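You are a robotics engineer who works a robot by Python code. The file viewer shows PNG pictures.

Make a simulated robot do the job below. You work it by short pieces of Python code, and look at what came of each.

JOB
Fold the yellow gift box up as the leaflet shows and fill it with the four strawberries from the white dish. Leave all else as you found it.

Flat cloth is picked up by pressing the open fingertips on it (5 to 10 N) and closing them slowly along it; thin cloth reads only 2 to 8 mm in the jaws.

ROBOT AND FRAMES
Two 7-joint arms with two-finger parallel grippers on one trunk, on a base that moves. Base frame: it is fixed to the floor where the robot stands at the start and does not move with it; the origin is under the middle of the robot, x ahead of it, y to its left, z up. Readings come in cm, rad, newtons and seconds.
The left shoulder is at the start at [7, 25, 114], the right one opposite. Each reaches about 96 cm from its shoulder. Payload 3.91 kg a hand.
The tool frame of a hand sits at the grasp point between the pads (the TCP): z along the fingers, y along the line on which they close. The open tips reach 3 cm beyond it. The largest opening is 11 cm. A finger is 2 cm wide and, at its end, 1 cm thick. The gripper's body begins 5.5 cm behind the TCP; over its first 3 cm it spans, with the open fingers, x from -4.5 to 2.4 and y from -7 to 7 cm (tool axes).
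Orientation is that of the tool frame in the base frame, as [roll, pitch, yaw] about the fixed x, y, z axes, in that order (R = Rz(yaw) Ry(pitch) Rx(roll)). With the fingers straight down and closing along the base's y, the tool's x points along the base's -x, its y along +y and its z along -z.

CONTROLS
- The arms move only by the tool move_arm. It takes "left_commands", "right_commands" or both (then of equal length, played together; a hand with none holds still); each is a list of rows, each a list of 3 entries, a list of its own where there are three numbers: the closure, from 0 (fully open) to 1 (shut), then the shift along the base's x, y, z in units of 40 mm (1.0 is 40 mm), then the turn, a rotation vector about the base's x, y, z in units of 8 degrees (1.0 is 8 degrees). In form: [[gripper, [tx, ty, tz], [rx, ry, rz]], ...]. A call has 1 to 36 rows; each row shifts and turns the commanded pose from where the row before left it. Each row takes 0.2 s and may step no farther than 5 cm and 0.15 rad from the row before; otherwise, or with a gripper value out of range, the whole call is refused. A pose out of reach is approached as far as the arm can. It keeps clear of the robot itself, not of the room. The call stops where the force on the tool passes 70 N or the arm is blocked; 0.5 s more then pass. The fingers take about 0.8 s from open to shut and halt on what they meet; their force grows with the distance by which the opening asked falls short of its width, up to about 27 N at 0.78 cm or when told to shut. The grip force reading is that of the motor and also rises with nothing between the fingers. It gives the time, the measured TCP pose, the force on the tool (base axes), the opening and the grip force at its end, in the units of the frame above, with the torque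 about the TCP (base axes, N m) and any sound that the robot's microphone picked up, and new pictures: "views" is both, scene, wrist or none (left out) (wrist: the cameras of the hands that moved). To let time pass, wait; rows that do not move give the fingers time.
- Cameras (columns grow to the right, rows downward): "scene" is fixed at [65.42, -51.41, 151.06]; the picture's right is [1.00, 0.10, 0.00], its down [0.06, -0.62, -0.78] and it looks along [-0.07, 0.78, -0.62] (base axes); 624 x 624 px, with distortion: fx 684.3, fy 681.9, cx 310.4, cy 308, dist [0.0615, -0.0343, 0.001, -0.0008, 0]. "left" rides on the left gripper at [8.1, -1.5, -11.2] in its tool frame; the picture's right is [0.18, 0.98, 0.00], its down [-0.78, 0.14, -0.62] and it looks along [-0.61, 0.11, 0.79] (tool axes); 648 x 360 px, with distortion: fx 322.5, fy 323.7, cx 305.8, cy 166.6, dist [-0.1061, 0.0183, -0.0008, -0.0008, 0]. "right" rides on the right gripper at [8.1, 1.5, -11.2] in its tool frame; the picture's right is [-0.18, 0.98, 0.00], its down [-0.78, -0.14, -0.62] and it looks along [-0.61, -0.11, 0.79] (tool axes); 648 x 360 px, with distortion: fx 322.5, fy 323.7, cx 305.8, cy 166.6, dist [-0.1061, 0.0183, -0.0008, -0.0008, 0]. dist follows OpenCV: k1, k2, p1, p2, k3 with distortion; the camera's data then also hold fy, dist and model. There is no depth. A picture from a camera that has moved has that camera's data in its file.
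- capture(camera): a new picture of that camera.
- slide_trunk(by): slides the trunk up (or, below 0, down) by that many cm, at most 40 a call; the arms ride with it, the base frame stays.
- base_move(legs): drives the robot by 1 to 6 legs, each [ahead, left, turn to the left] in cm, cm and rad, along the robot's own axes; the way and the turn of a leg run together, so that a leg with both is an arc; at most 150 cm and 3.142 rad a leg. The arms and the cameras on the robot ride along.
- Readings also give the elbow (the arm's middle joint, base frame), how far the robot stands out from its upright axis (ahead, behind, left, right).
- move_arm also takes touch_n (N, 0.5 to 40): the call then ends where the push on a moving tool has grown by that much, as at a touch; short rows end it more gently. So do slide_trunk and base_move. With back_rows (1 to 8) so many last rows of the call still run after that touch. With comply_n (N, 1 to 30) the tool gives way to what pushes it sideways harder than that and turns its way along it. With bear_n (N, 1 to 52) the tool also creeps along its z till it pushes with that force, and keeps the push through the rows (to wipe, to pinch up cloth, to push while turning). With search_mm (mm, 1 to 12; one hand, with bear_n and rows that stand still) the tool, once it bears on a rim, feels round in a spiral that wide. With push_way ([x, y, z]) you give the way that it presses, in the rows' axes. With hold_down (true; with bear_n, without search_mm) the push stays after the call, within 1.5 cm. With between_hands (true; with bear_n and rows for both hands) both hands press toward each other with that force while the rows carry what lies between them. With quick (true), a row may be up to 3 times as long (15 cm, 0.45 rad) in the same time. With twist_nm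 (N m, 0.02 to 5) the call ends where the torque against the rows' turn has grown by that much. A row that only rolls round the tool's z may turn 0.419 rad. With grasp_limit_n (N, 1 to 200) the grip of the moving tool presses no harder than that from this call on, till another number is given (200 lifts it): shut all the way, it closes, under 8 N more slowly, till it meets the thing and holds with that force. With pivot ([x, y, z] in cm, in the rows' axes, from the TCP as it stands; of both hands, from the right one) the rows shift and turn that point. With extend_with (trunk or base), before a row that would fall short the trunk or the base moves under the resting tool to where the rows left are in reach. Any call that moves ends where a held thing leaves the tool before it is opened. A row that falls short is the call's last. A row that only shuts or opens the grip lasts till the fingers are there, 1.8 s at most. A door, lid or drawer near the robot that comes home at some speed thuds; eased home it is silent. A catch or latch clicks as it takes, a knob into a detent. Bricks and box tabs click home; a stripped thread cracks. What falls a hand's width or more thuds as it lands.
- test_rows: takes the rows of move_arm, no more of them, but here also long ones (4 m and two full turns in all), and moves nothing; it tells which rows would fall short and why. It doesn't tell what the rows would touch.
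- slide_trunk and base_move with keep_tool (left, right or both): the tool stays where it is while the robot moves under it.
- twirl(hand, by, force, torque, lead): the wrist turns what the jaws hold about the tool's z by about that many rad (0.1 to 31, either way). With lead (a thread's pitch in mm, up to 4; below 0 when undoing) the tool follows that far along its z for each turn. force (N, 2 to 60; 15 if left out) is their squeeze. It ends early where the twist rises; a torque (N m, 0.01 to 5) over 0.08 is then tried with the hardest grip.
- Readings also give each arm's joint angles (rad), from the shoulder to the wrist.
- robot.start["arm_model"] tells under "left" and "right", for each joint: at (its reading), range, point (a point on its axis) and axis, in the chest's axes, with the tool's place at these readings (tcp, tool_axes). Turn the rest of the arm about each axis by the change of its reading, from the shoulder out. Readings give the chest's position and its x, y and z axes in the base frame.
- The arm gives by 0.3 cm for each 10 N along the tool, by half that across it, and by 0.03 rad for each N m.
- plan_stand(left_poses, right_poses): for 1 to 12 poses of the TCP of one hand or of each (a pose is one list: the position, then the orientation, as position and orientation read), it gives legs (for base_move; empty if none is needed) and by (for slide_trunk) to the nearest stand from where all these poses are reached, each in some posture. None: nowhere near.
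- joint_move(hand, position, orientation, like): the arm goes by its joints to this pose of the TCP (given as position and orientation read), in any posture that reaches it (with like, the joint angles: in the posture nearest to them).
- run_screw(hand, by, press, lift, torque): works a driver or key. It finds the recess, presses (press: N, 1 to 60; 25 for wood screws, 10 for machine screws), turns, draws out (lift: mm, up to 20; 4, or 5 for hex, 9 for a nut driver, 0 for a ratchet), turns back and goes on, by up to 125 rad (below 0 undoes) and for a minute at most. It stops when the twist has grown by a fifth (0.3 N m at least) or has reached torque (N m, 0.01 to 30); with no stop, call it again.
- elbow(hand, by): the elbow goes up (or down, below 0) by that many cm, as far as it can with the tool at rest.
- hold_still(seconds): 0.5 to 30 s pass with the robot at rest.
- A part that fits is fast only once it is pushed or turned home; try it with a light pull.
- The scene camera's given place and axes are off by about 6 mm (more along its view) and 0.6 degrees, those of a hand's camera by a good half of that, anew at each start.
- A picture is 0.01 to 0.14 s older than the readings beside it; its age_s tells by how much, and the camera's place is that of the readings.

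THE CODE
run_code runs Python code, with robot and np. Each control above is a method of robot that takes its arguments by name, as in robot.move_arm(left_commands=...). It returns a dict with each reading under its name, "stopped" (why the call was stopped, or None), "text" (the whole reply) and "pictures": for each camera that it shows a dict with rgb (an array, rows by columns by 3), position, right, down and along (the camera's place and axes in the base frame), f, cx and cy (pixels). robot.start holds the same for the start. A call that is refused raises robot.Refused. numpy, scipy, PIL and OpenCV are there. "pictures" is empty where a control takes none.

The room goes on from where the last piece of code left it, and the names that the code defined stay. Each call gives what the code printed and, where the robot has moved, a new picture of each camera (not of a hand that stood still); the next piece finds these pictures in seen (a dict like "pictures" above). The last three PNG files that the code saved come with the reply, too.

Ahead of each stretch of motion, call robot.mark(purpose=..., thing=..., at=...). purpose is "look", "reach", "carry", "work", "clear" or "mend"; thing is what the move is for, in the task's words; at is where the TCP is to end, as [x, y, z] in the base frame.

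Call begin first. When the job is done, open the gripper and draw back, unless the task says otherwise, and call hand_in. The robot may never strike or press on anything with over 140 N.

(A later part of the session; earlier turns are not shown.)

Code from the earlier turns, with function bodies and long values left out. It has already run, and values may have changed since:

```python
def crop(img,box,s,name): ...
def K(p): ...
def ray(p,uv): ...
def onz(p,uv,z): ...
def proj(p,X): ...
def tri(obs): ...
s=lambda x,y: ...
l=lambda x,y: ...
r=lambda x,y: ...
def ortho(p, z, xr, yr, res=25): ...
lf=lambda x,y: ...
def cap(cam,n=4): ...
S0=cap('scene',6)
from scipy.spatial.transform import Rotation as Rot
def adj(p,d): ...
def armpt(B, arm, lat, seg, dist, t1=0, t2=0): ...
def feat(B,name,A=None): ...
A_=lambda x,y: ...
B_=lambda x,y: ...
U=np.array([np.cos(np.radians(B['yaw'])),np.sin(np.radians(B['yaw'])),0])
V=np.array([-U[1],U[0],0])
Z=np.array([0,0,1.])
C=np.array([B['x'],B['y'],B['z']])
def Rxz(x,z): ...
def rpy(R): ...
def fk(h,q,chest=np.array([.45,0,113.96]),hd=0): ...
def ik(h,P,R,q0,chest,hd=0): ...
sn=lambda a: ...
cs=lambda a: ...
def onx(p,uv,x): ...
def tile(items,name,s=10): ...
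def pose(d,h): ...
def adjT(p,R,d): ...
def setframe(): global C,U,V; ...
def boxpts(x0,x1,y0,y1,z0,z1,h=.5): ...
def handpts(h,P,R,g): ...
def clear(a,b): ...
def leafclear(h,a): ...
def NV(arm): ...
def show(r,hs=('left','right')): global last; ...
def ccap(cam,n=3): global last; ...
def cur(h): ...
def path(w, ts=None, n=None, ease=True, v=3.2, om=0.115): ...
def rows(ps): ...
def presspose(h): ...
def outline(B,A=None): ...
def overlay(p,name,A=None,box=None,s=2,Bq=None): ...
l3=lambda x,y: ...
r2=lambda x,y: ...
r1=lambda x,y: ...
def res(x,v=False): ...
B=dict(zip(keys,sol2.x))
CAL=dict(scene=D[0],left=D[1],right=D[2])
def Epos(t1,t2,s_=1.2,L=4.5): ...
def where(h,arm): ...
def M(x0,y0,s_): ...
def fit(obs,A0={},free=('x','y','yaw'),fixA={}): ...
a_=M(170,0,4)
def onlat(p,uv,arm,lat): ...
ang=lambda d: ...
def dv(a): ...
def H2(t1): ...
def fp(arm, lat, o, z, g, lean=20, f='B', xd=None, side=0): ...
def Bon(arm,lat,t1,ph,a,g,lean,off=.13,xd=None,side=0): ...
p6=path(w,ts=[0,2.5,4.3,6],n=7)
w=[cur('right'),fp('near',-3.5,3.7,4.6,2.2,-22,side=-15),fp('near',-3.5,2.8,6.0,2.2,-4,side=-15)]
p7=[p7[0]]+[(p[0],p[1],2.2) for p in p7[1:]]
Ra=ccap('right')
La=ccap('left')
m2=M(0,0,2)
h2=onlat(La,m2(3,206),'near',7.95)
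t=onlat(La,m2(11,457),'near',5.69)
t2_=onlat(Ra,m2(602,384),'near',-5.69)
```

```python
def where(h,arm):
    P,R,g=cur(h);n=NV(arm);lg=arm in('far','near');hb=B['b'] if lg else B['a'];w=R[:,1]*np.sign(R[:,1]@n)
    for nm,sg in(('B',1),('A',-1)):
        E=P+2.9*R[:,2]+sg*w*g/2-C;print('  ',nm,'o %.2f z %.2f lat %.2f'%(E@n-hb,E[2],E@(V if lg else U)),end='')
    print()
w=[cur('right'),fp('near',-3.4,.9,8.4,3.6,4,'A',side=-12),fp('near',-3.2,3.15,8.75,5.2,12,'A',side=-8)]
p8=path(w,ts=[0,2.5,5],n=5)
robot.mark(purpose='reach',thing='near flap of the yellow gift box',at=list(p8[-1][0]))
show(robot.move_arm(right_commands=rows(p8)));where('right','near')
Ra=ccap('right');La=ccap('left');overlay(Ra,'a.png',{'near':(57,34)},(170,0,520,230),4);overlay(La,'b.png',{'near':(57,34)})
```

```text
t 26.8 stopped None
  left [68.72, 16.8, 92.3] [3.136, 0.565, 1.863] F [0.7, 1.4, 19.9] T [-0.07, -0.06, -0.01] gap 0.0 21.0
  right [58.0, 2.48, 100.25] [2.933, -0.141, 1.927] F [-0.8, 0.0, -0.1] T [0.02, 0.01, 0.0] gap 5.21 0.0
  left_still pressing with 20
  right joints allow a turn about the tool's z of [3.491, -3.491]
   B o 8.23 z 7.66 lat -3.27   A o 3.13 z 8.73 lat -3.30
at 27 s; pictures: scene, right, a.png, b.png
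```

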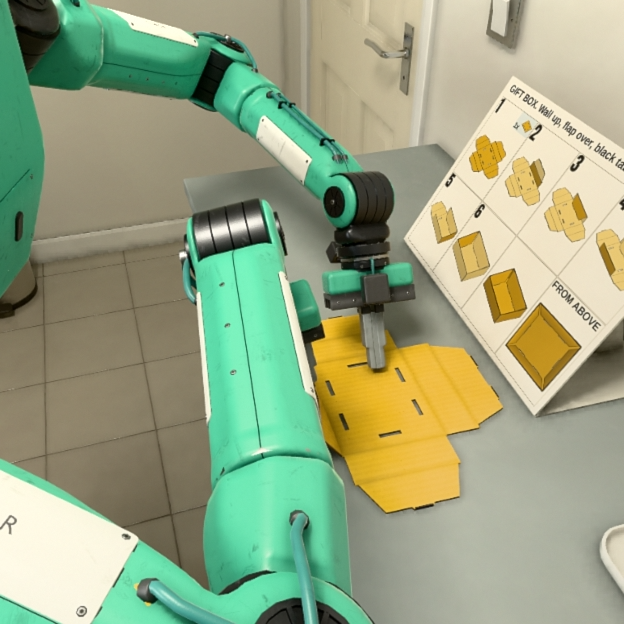

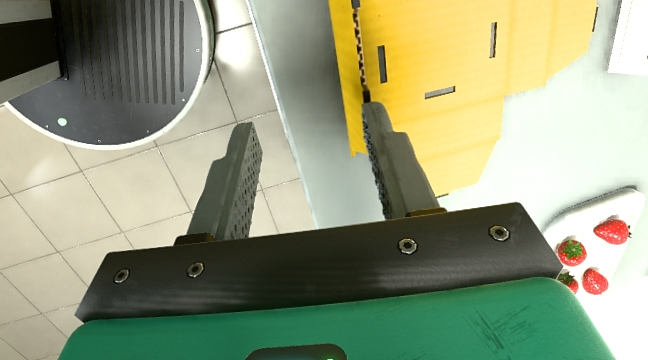

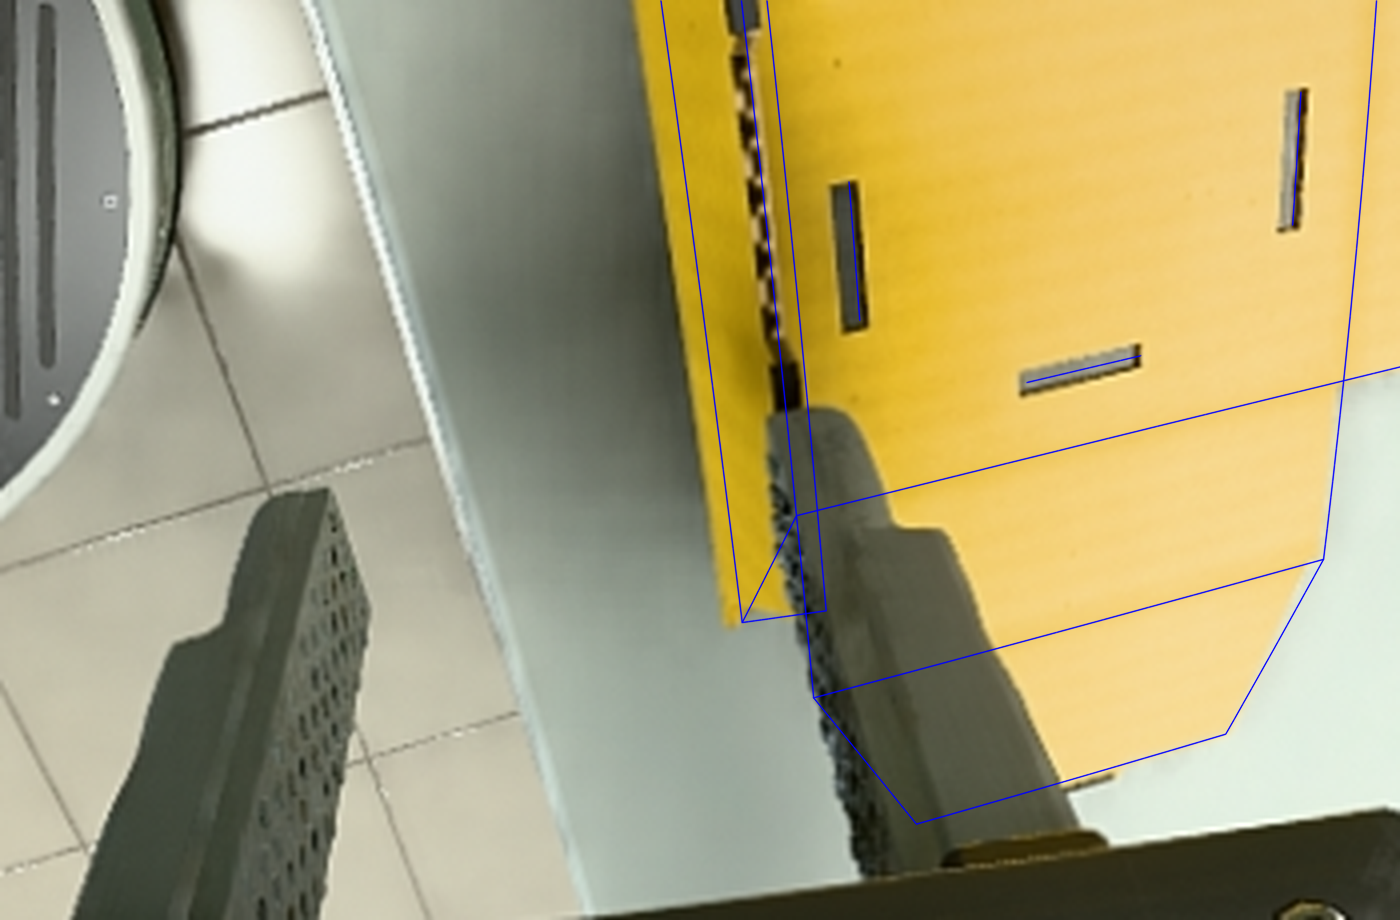

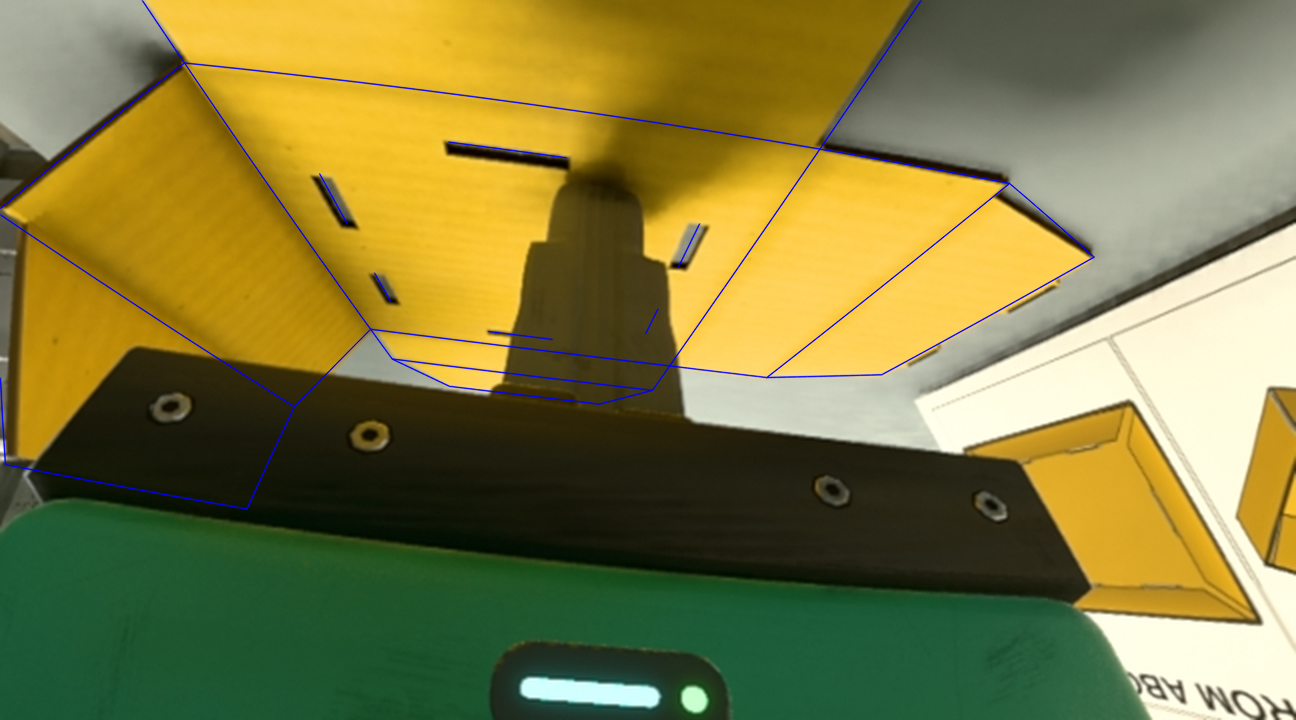

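```python
print(onlat(Ra,a_(785,362),'near',-1.9),onlat(Ra,a_(745,32),'near',1.9),onlat(Ra,a_(768,413),'near',-2.32),onlat(Ra,a_(849,257),'near',-2.98))
def Aon(arm,lat,t1,t2,g,lean,Lc=4.5,e=.5,do=0,xd=None,side=0):
    ph=t1+t2
    if ph<180-lean:E=H2(t1)+Lc*dv(ph)+.13*dv(ph-90)+e*dv(-lean)
    else:E=H2(t1)+(Lc-e)*dv(ph)+.13*dv(ph-90)
    return fp(arm,lat,E[0]+do,E[1],g,lean,'A',xd=xd,side=side)
w=[cur('right')]+[Aon('near',-3.2,t1,t2,5.2,12,do=.1,side=-8) for t1,t2 in[(55,35),(58,45),(63,60),(70,78),(78,94)]]
p9=path(w,ts=[0,1.5,3.5,5.5,7.5,9.5],n=11)
robot.mark(purpose='work',thing='near flap of the yellow gift box',at=list(p9[-1][0]))
show(robot.move_arm(right_commands=rows(p9)));where('right','near');CMD={'right':p9[-1]};print(p9[-1][0])
Ra=ccap('right');La=ccap('left');overlay(Ra,'a.png',{'near':(78,94)},(170,0,520,230),4);overlay(La,'b.png',{'near':(78,94)})
```

```text
[2.71 8.37] [2.88 8.74] [3.13 8.81] [-1.44  0.23]
t 29.3 stopped None
  left [68.71, 16.79, 92.3] [3.136, 0.565, 1.863] F [1.7, 2.3, 19.4] T [-0.1, -0.03, 0.03] gap 0.0 21.0
  right [63.67, 4.67, 96.59] [2.924, -0.129, 1.932] F [1.3, 0.9, 4.2] T [0.0, -0.16, 0.01] gap 5.26 1.0
  left_still pressing with 20
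  right joints allow a turn about the tool's z of [3.84, -2.967]
   B o 2.15 z 3.97 lat -3.10   A o -2.99 z 5.09 lat -3.09
[63.7   4.55 96.35]
at 29 s; pictures: scene, right, a.png, b.png
```

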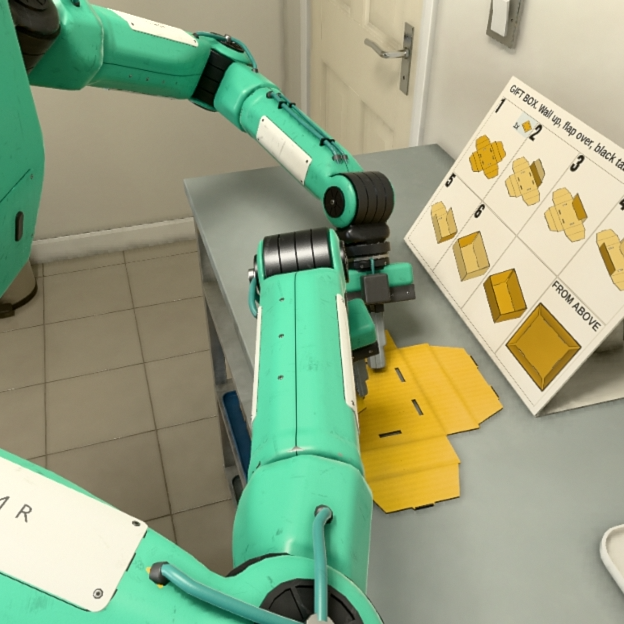

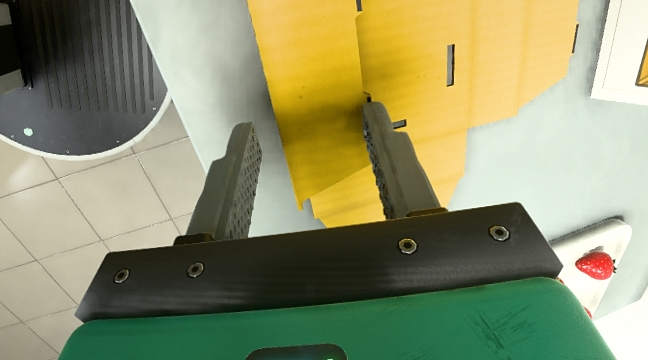

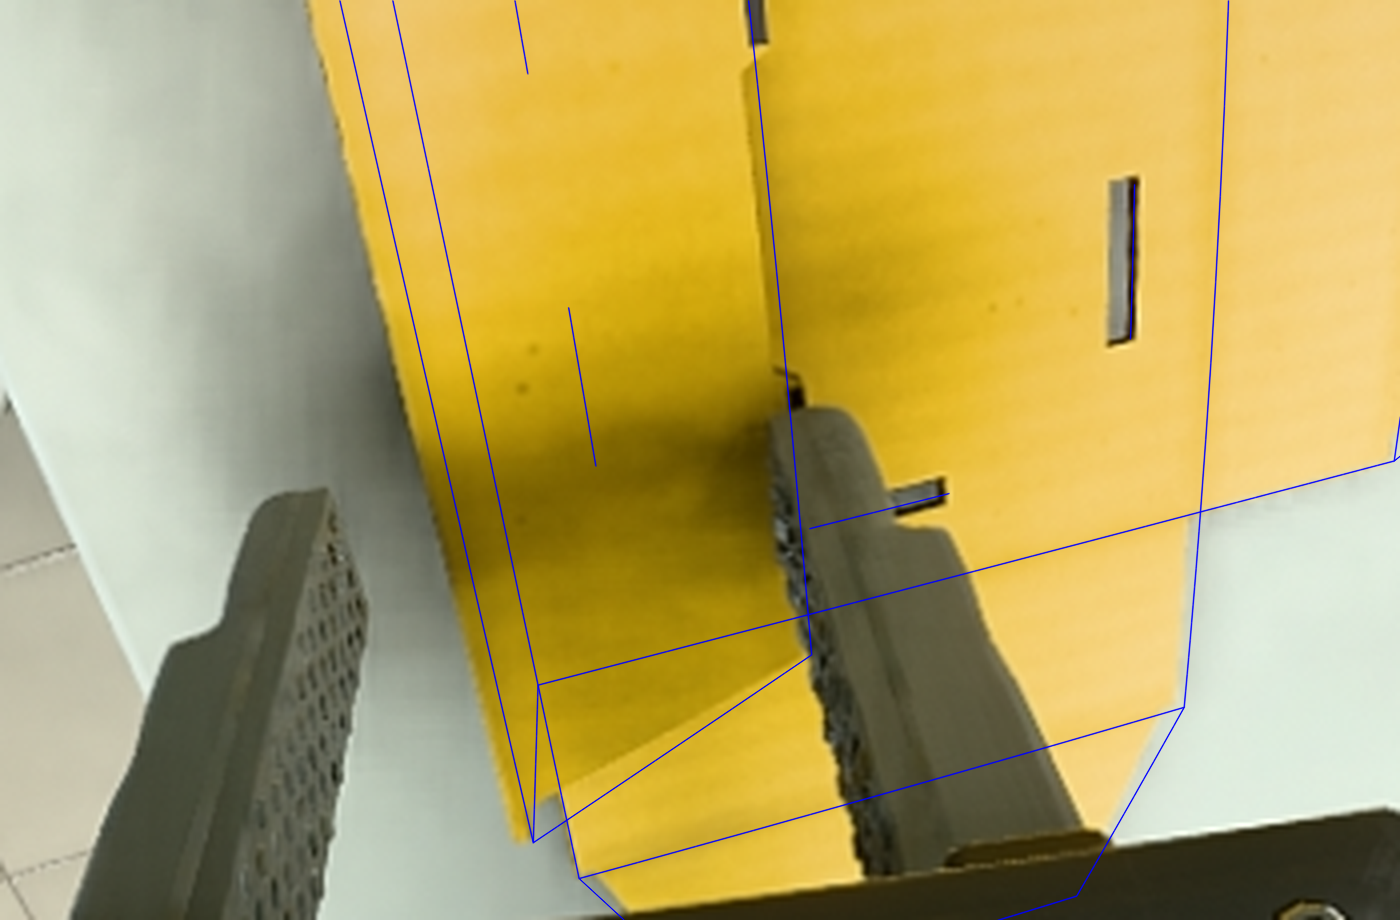

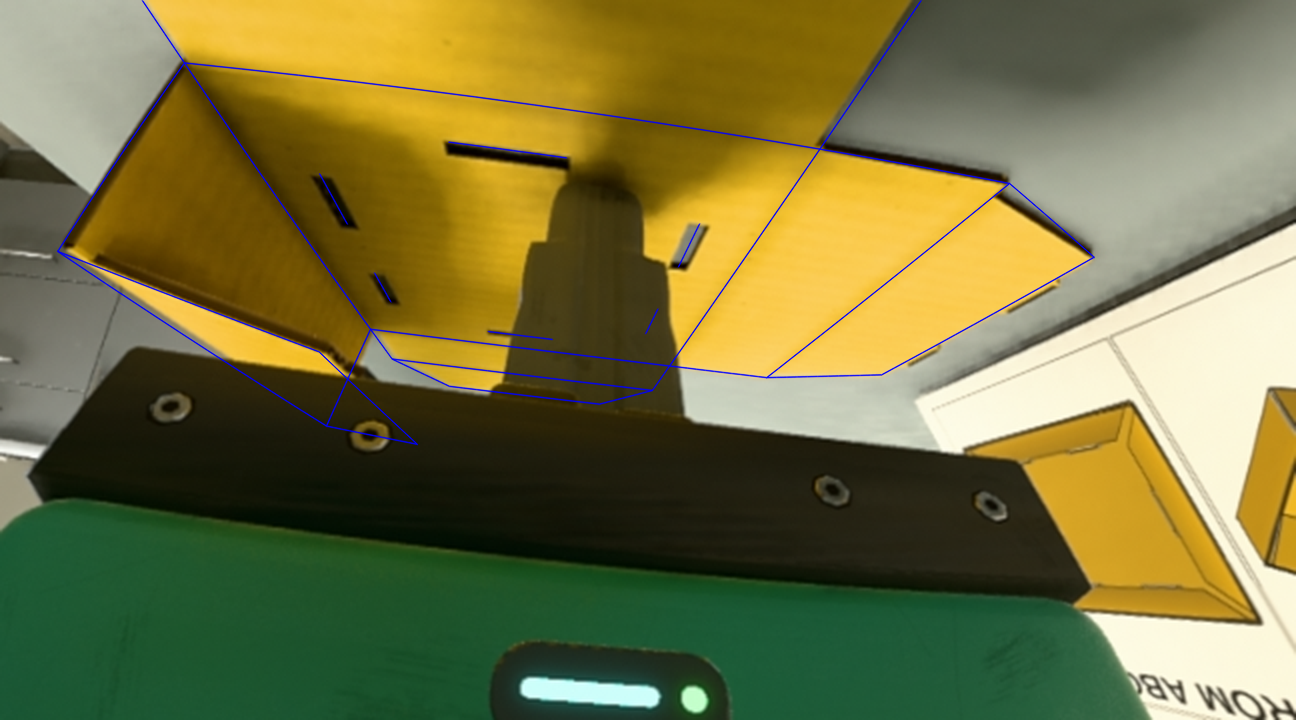

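```python
def pinch(arm,lat,t1,t2,a,lean,do=0,xd=None,side=0,extra=0):
    ph=t1+t2;E=H2(t1)+a*dv(ph)+.13*dv(ph-90);nw=dv(t1-90)
    g=(.13-(E-[0,-.125])@nw)/(dv(-lean)@nw)+extra
    return fp(arm,lat,E[0]+do,E[1],g,lean,'A',xd=xd,side=side)
w=[CMD['right']]+[pinch('near',-3.2,*q,do=.12,side=-8) for q in[(84,107,3.95,14),(88,124,3.65,17),(89,139,3.45,19),(90,150,3.4,20)]]
print([round(x[2],2) for x in w])
p10=path(w,ts=[0,2.5,5,7.5,9.5],n=10)
robot.mark(purpose='work',thing='near flap of the yellow gift box',at=list(p10[-1][0]))
show(robot.move_arm(right_commands=rows(p10)));where('right','near');CMD={'right':p10[-1]};print(p10[-1][0])
Ra=ccap('right');La=ccap('left');overlay(Ra,'a.png',{'near':(90,150)},(170,0,520,230),4);crop(La['rgb'],(20,10,300,200),5,'b.png')
```

```text
[np.float64(5.2), np.float64(3.98), np.float64(3.34), np.float64(2.62), np.float64(2.07)]
t 31.5 stopped None
  left [68.71, 16.79, 92.3] [3.134, 0.566, 1.86] F [0.8, 2.3, 19.7] T [-0.09, -0.12, 0.01] gap 0.0 21.4
  right [63.76, 4.64, 93.43] [2.783, -0.128, 1.95] F [-0.3, -0.5, 10.9] T [-0.02, -0.14, -0.02] gap 2.18 4.3
  left_still pressing with 20
  right joints allow a turn about the tool's z of [3.84, -3.84]
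   B o 0.14 z 1.11 lat -3.14   A o -1.90 z 1.87 lat -3.14
[63.65  4.53 92.96]
at 32 s; pictures: scene, right, a.png, b.png
```

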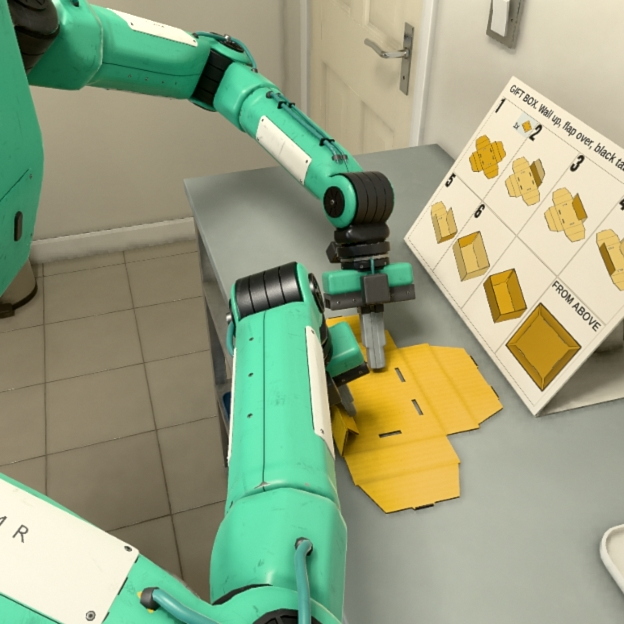

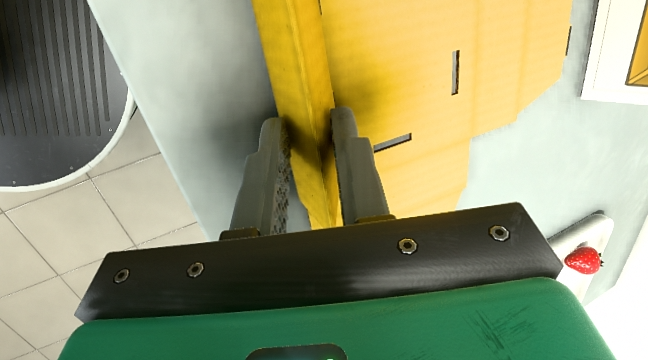

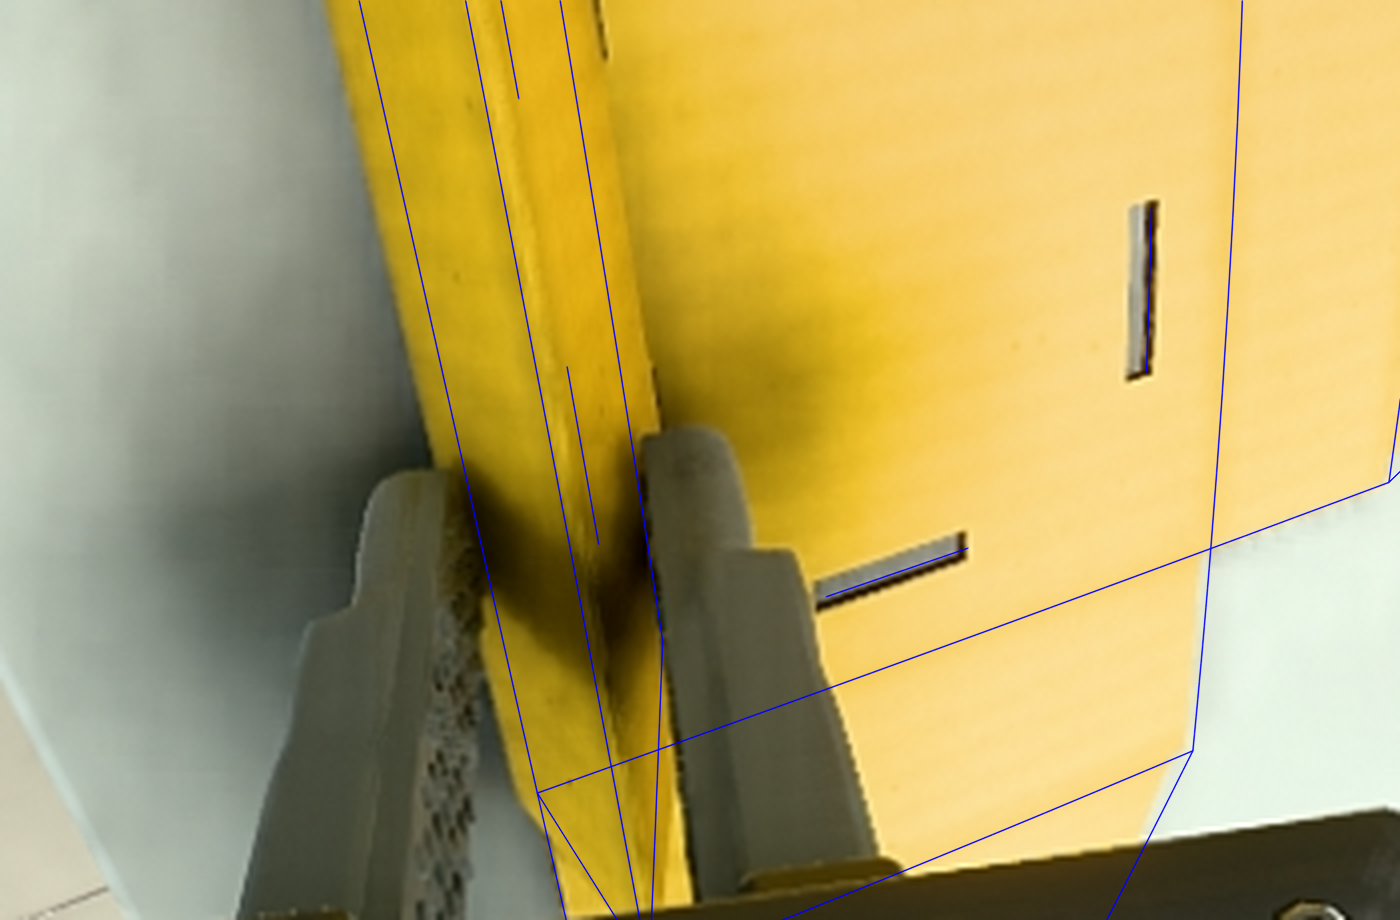

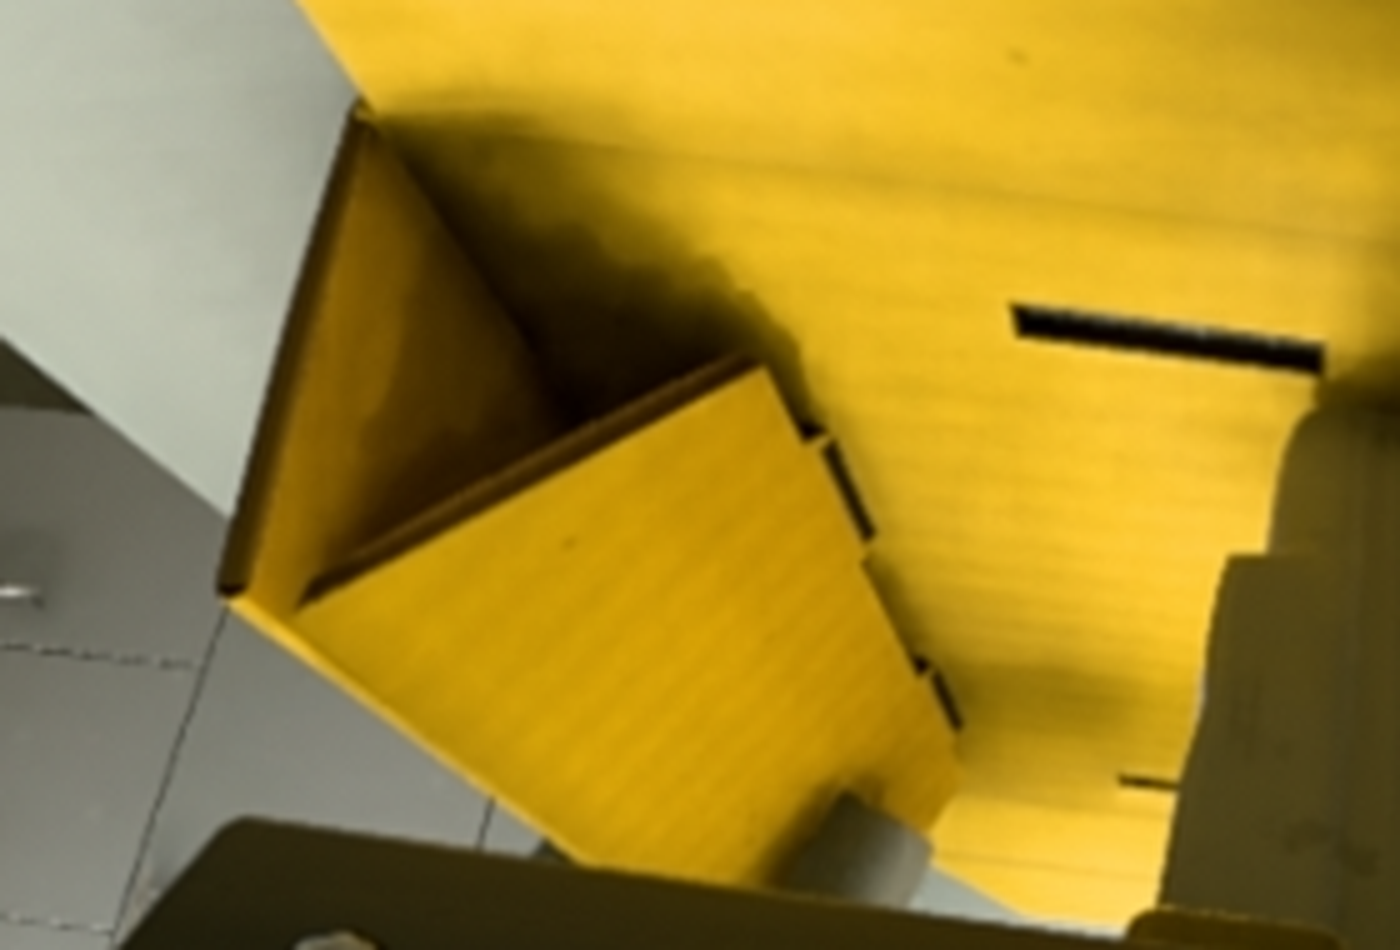

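```python
m=M(20,10,5)
h2=onlat(La,m(232,588),'near',7.95);t=onlat(La,m(755,360),'near',5.69);print(h2,ang(h2+[0,.125]),t,ang(t-h2),np.linalg.norm(t-h2),onlat(La,m(826,432),'near',4.2),onlat(La,m(360,115),'near',7.95),onlat(La,m(306,596),'near',7.55))
```

```text
[-0.48  4.17] 96.3154901590791 [-2.72  0.51] 238.47357693629476 4.2935285729352355 [-2.97  0.31] [-0.02  0.08] [-0.75  4.  ]
at 32 s; pictures: none, as the robot has not moved
```

```python
tg=fp('near',-3.2,.27,1.15,1.26,20,'B',side=-8)
p11=path([CMD['right'],tg],n=4,ease=False);p11=[(p[0],p[1],g) for p,g in zip(p11,[2.07,1.72,1.35,.9,.9])];p11+=[p11[-1]]
show(robot.move_arm(right_commands=rows(p11)));where('right','near');CMD={'right':p11[-1]};print(p11[-1][0])
La=ccap('left');crop(La['rgb'],(20,10,300,200),5,'b.png')
```

```text
t 32.8 stopped None
  left [68.73, 16.8, 92.3] [3.134, 0.565, 1.862] F [1.1, 2.3, 19.5] T [-0.02, -0.09, -0.01] gap 0.0 21.6
  right [63.29, 4.44, 93.55] [2.791, -0.126, 1.951] F [-2.4, -0.9, 4.0] T [0.0, 0.06, -0.02] gap 1.25 11.0
  left_still pressing with 20
  right joints allow a turn about the tool's z of [3.84, -3.84]
  heard click, click
   B o 0.24 z 1.39 lat -3.18   A o -0.94 z 1.81 lat -3.18
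[63.27  4.4  93.31]
at 33 s; pictures: scene, right, b.png
```

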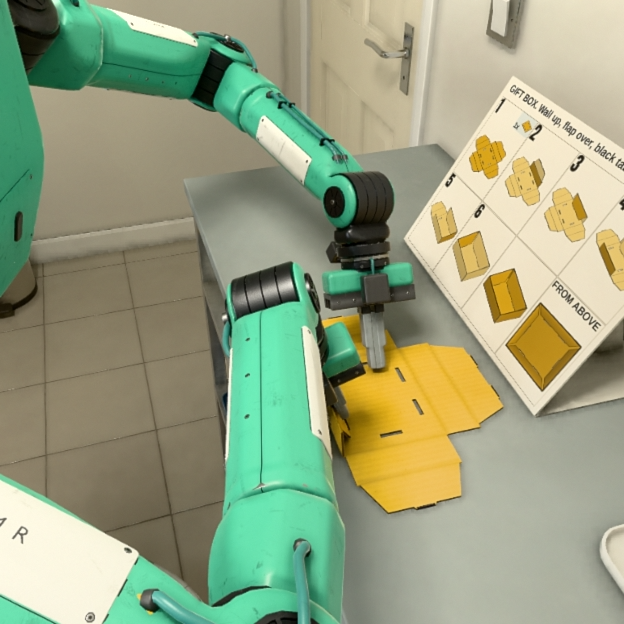

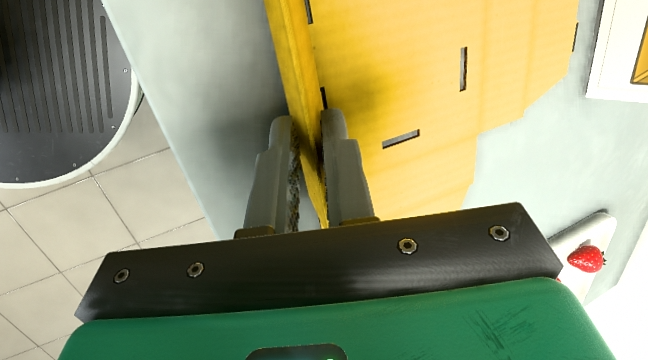

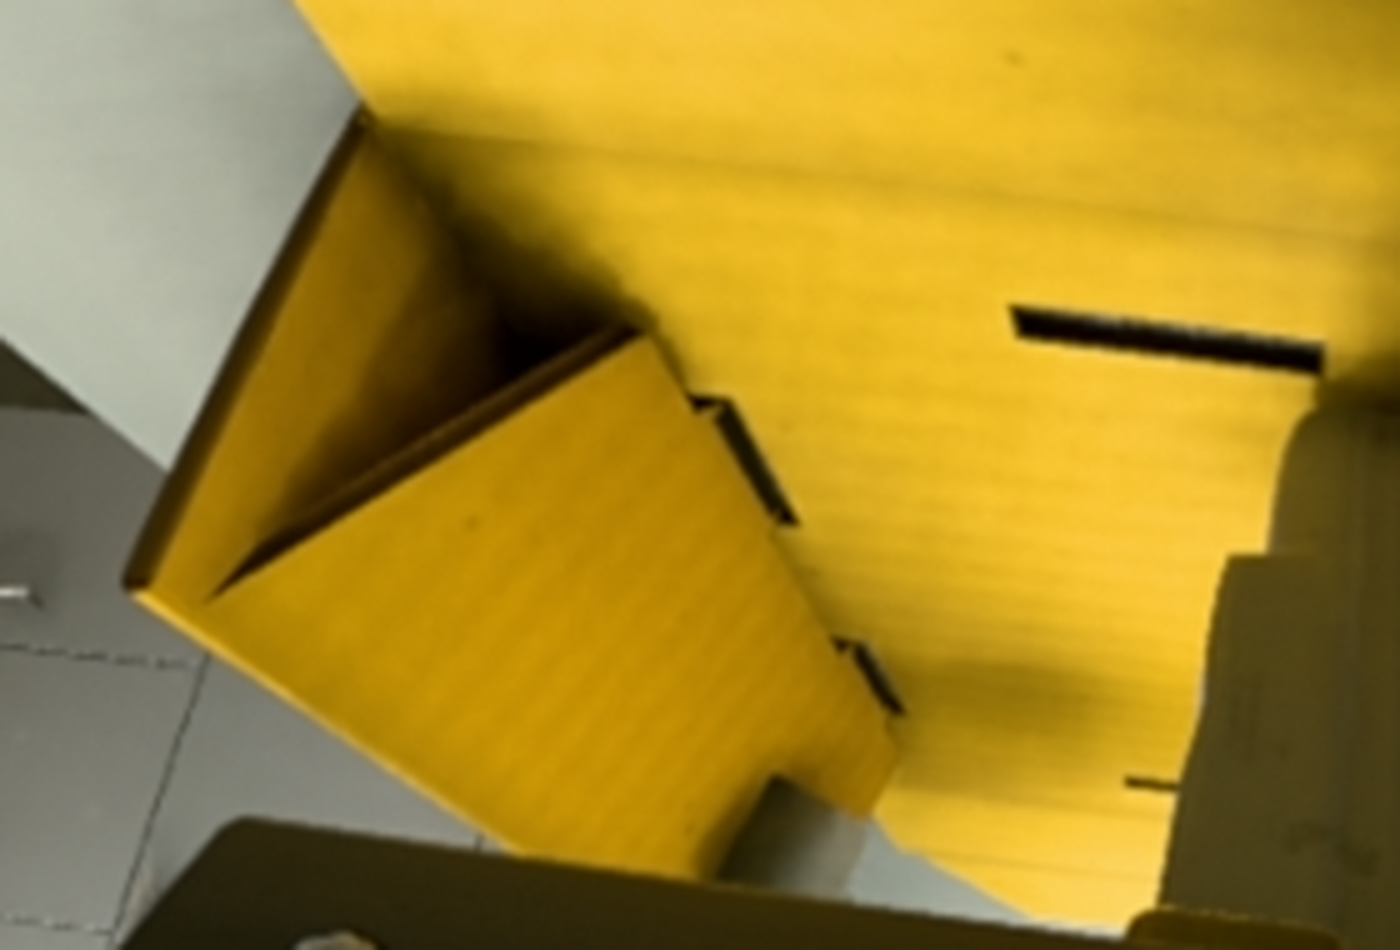

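```python
Sc=adj(S0,CAL['scene'])
bl=onz(Sc,lf(38,702),89.2);br=onz(Sc,lf(562,1405),89.2);e=(br-bl)/np.linalg.norm(br-bl);o,d=ray(Sc,lf(472,43));tl=o+d*((bl-o)@e)/(d@e);print(bl,br,tl)
Lc0=cur('left');Rm=cur('right');Bold=dict(B)
piv=C-U*(B['b']+.1)-.25*Z;Rt=Rot.from_rotvec(-V*np.radians(7.5)).as_matrix();sh=-2.5*U
Rtilt=(piv+Rt@(Rm[0]-piv)+sh+.1*Z,Rt@Rm[1],.9)
B['x']+=sh[0];B['y']+=sh[1];setframe()
pl=path([Lc0,(Lc0[0]+2.5*Z+.5*U,Lc0[1],0.),fp('far',3.4,5,5.5,4,16,side=18),fp('far',3,9.8,4.2,6,25,side=10),fp('far',3,9.2,1.2,6,27,side=8)],ts=[0,1.5,5,8,10],n=11)
pr=[CMD['right']]*3+path([CMD['right'],Rtilt],n=5)+[Rtilt]*3
print(len(pl),len(pr),[round(float(clear(a,b)),1) for a,b in zip(pl,pr)],[round(float(leafclear('left',a)),1) for a in pl])
print(robot.test_rows(left_commands=rows(pl),right_commands=rows(pr))['text'])
for sr in(-15,-22):
  Rpress=fp('near',-3.5,-3.6,.35,4,0,'A',side=sr)
  for sl in(12,20):
    print(sr,sl,[round(float(clear(Bon('far',3.3,*q,side=sl),Rpress)),1) for q in[(100,100,1.4,.6,-10),(66,109,1.4,.6,-20),(48,113,1.4,.6,-24),(34,116,1.4,.6,-28)]],[round(float(clear(Aon('far',3.2,*q,side=sl),Rpress)),1) for q in[(63,60,5.2,12),(78,94,5.2,12)]],round(clear(pinch('far',3.2,84,107,3.95,14,side=sl),Rpress),1))
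  for xd in(U,-U):
    print(' left',[round(float(clear(Bon('left',0,*q,side=15,xd=xd),Rpress)),1) for q in[(100,100,1.4,.6,-10),(66,109,1.4,.6,-20),(48,113,1.4,.6,-24),(34,116,1.4,.6,-28)]],[round(float(clear(Aon('left',0,*q,side=10,xd=xd),Rpress)),1) for q in[(63,60,5.2,12),(78,94,5.2,12)]])
```

```text
[73.88 47.61 89.2 ] [88.6   8.47 89.2 ] [ 87.77  52.83 115.6 ]
12 12 [6.6, 6.4, 6.1, 6.5, 8.9, 10.7, 12.4, 14.6, 16.1, 16.1, 15.6, 15.2] [11.5, 11.9, 12.3, 12.0, 10.7, 9.2, 7.5, 5.5, 3.8, 3.2, 2.5, 2.2]
every row is in reach
-15 12 [0.1, 0.1, 0.2, 0.2] [6.7, 3.8] 3.5
-15 20 [0.9, 1.3, 1.4, 1.4] [6.8, 3.9] 3.6
 left [0.1, 0.1, 0.2, 0.2] [3.4, 0.7]
 left [0.0, 0.1, 0.1, 0.1] [3.4, 1.1]
-22 12 [1.4, 1.3, 1.5, 1.9] [6.8, 4.2] 3.9
-22 20 [1.9, 2.1, 2.3, 2.6] [7.0, 4.7] 4.6
 left [0.2, 0.2, 0.3, 1.3] [5.2, 2.6]
 left [0.5, 0.1, 0.1, 0.1] [5.2, 2.7]
at 33 s; pictures: scene
```

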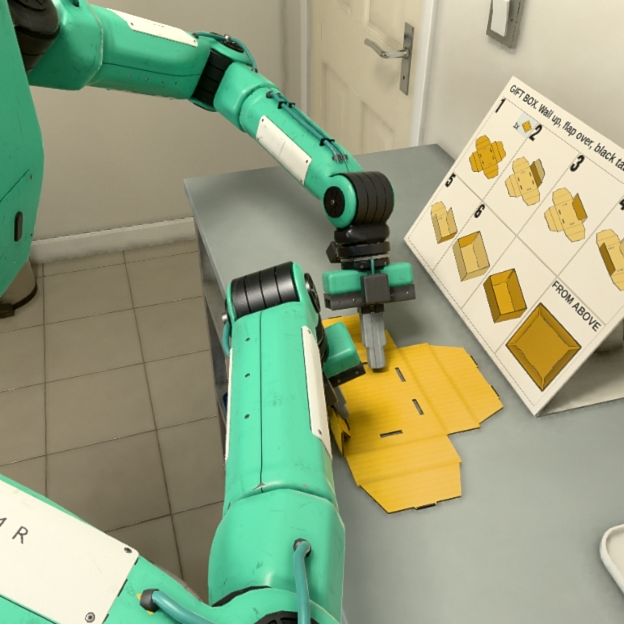

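```python
for nm,Rpress in(('str-30',fp('near',-4,-3.6,.5,4,0,'A',side=-30)),('str-38',fp('near',-4,-3.6,.6,4,0,'A',side=-38)),('in',fp('near',-4.5,-4.5,.6,1.5,22,'B',side=-20))):
  for sl in(10,18):
    print(nm,sl,[round(float(clear(Bon('far',3.3,*q,side=sl),Rpress)),1) for q in[(100,100,1.4,.6,-10),(66,109,1.4,.6,-20),(48,113,1.4,.6,-24),(34,116,1.4,.6,-28)]],[round(float(clear(Aon('far',3.2,*q,side=sl),Rpress)),1) for q in[(63,60,5.2,12),(78,94,5.2,12)]],round(clear(pinch('far',3.2,84,107,3.95,14,side=sl),Rpress),1))
  for xd in(U,-U):
    print(' left',[round(float(clear(Bon('left',0,*q,side=12,xd=xd),Rpress)),1) for q in[(100,100,1.4,.6,-10),(66,109,1.4,.6,-20),(48,113,1.4,.6,-24),(34,116,1.4,.6,-28)]],[round(float(clear(Aon('left',0,*q,side=8,xd=xd),Rpress)),1) for q in[(63,60,5.2,12),(78,94,5.2,12)]])
  print(ik('right',Rpress[0],Rpress[1],np.array(last['right_joint angles']),np.array(last['chest position'])))
```

```text
str-30 10 [2.3, 2.4, 2.7, 3.4] [7.5, 5.5] 5.4
str-30 18 [3.7, 4.1, 4.4, 4.8] [8.1, 6.4] 6.5
 left [1.4, 1.8, 2.3, 1.5] [8.0, 5.4]
 left [1.8, 2.2, 1.8, 0.9] [8.0, 5.5]
(array([ 1.09,  0.39, -1.57,  1.79, -1.77,  1.04, -0.58]), np.float64(0.00023984091742692908))
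str-38 10 [4.4, 4.6, 4.8, 5.3] [8.8, 7.3] 7.1
str-38 18 [5.8, 6.3, 6.7, 7.0] [9.6, 8.0] 7.2
 left [2.8, 3.0, 3.8, 2.9] [10.4, 7.8]
 left [3.0, 3.2, 3.9, 2.8] [10.4, 7.8]
(array([ 1.05,  0.44, -1.55,  1.77, -1.65,  0.93, -0.71]), np.float64(0.0003100025382033524))
in 10 [2.2, 2.3, 3.0, 2.6] [9.1, 6.8] 6.3
in 18 [3.6, 4.1, 4.4, 4.7] [9.3, 7.0] 6.4
 left [1.8, 2.0, 2.3, 2.9] [6.2, 4.2]
 left [0.7, 0.1, 0.1, 0.1] [6.4, 4.5]
(array([ 1.11,  0.37, -1.64,  1.9 , -2.3 ,  1.04, -0.33]), np.float64(0.0001418326391983497))
at 33 s; pictures: none, as the robot has not moved
```

```python
robot.mark(purpose='reach',thing='far flap of the yellow gift box',at=list(pl[-1][0]))
show(robot.move_arm(left_commands=rows(pl),right_commands=rows(pr)));where('left','far');where('right','near');CMD={'left':pl[-1],'right':pr[-1]};print(pl[-1][0],pr[-1][0])
Ra=ccap('right');La=ccap('left');Sa=ccap('scene');overlay(La,'a.png',{'near':(88,160)});overlay(Ra,'b.png',{'near':(88,160)});overlay(Sa,'c.png',{'near':(88,160)},(260,260,560,540),4)
```

```text
t 35.4 stopped None
  left [78.73, 17.14, 93.62] [-2.659, 0.118, 1.964] F [2.8, -0.8, 1.7] T [0.04, -0.15, -0.03] gap 5.87 0.1
  right [60.39, 3.52, 93.46] [2.663, -0.113, 1.969] F [0.1, 0.0, -0.4] T [-0.01, -0.02, 0.0] gap 1.25 11.5
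  left joints allow a turn about the tool's z of [2.443, -3.491]
  right joints allow a turn about the tool's z of [3.491, -3.491]
   B o 9.05 z 0.47 lat 3.03   A o 3.84 z 3.17 lat 3.03
   B o 0.41 z 1.37 lat -3.12   A o -0.70 z 1.94 lat -3.11
[78.79 17.15 94.37] [60.37  3.43 93.54]
at 35 s; pictures: scene, right, left, a.png, b.png, c.png
```

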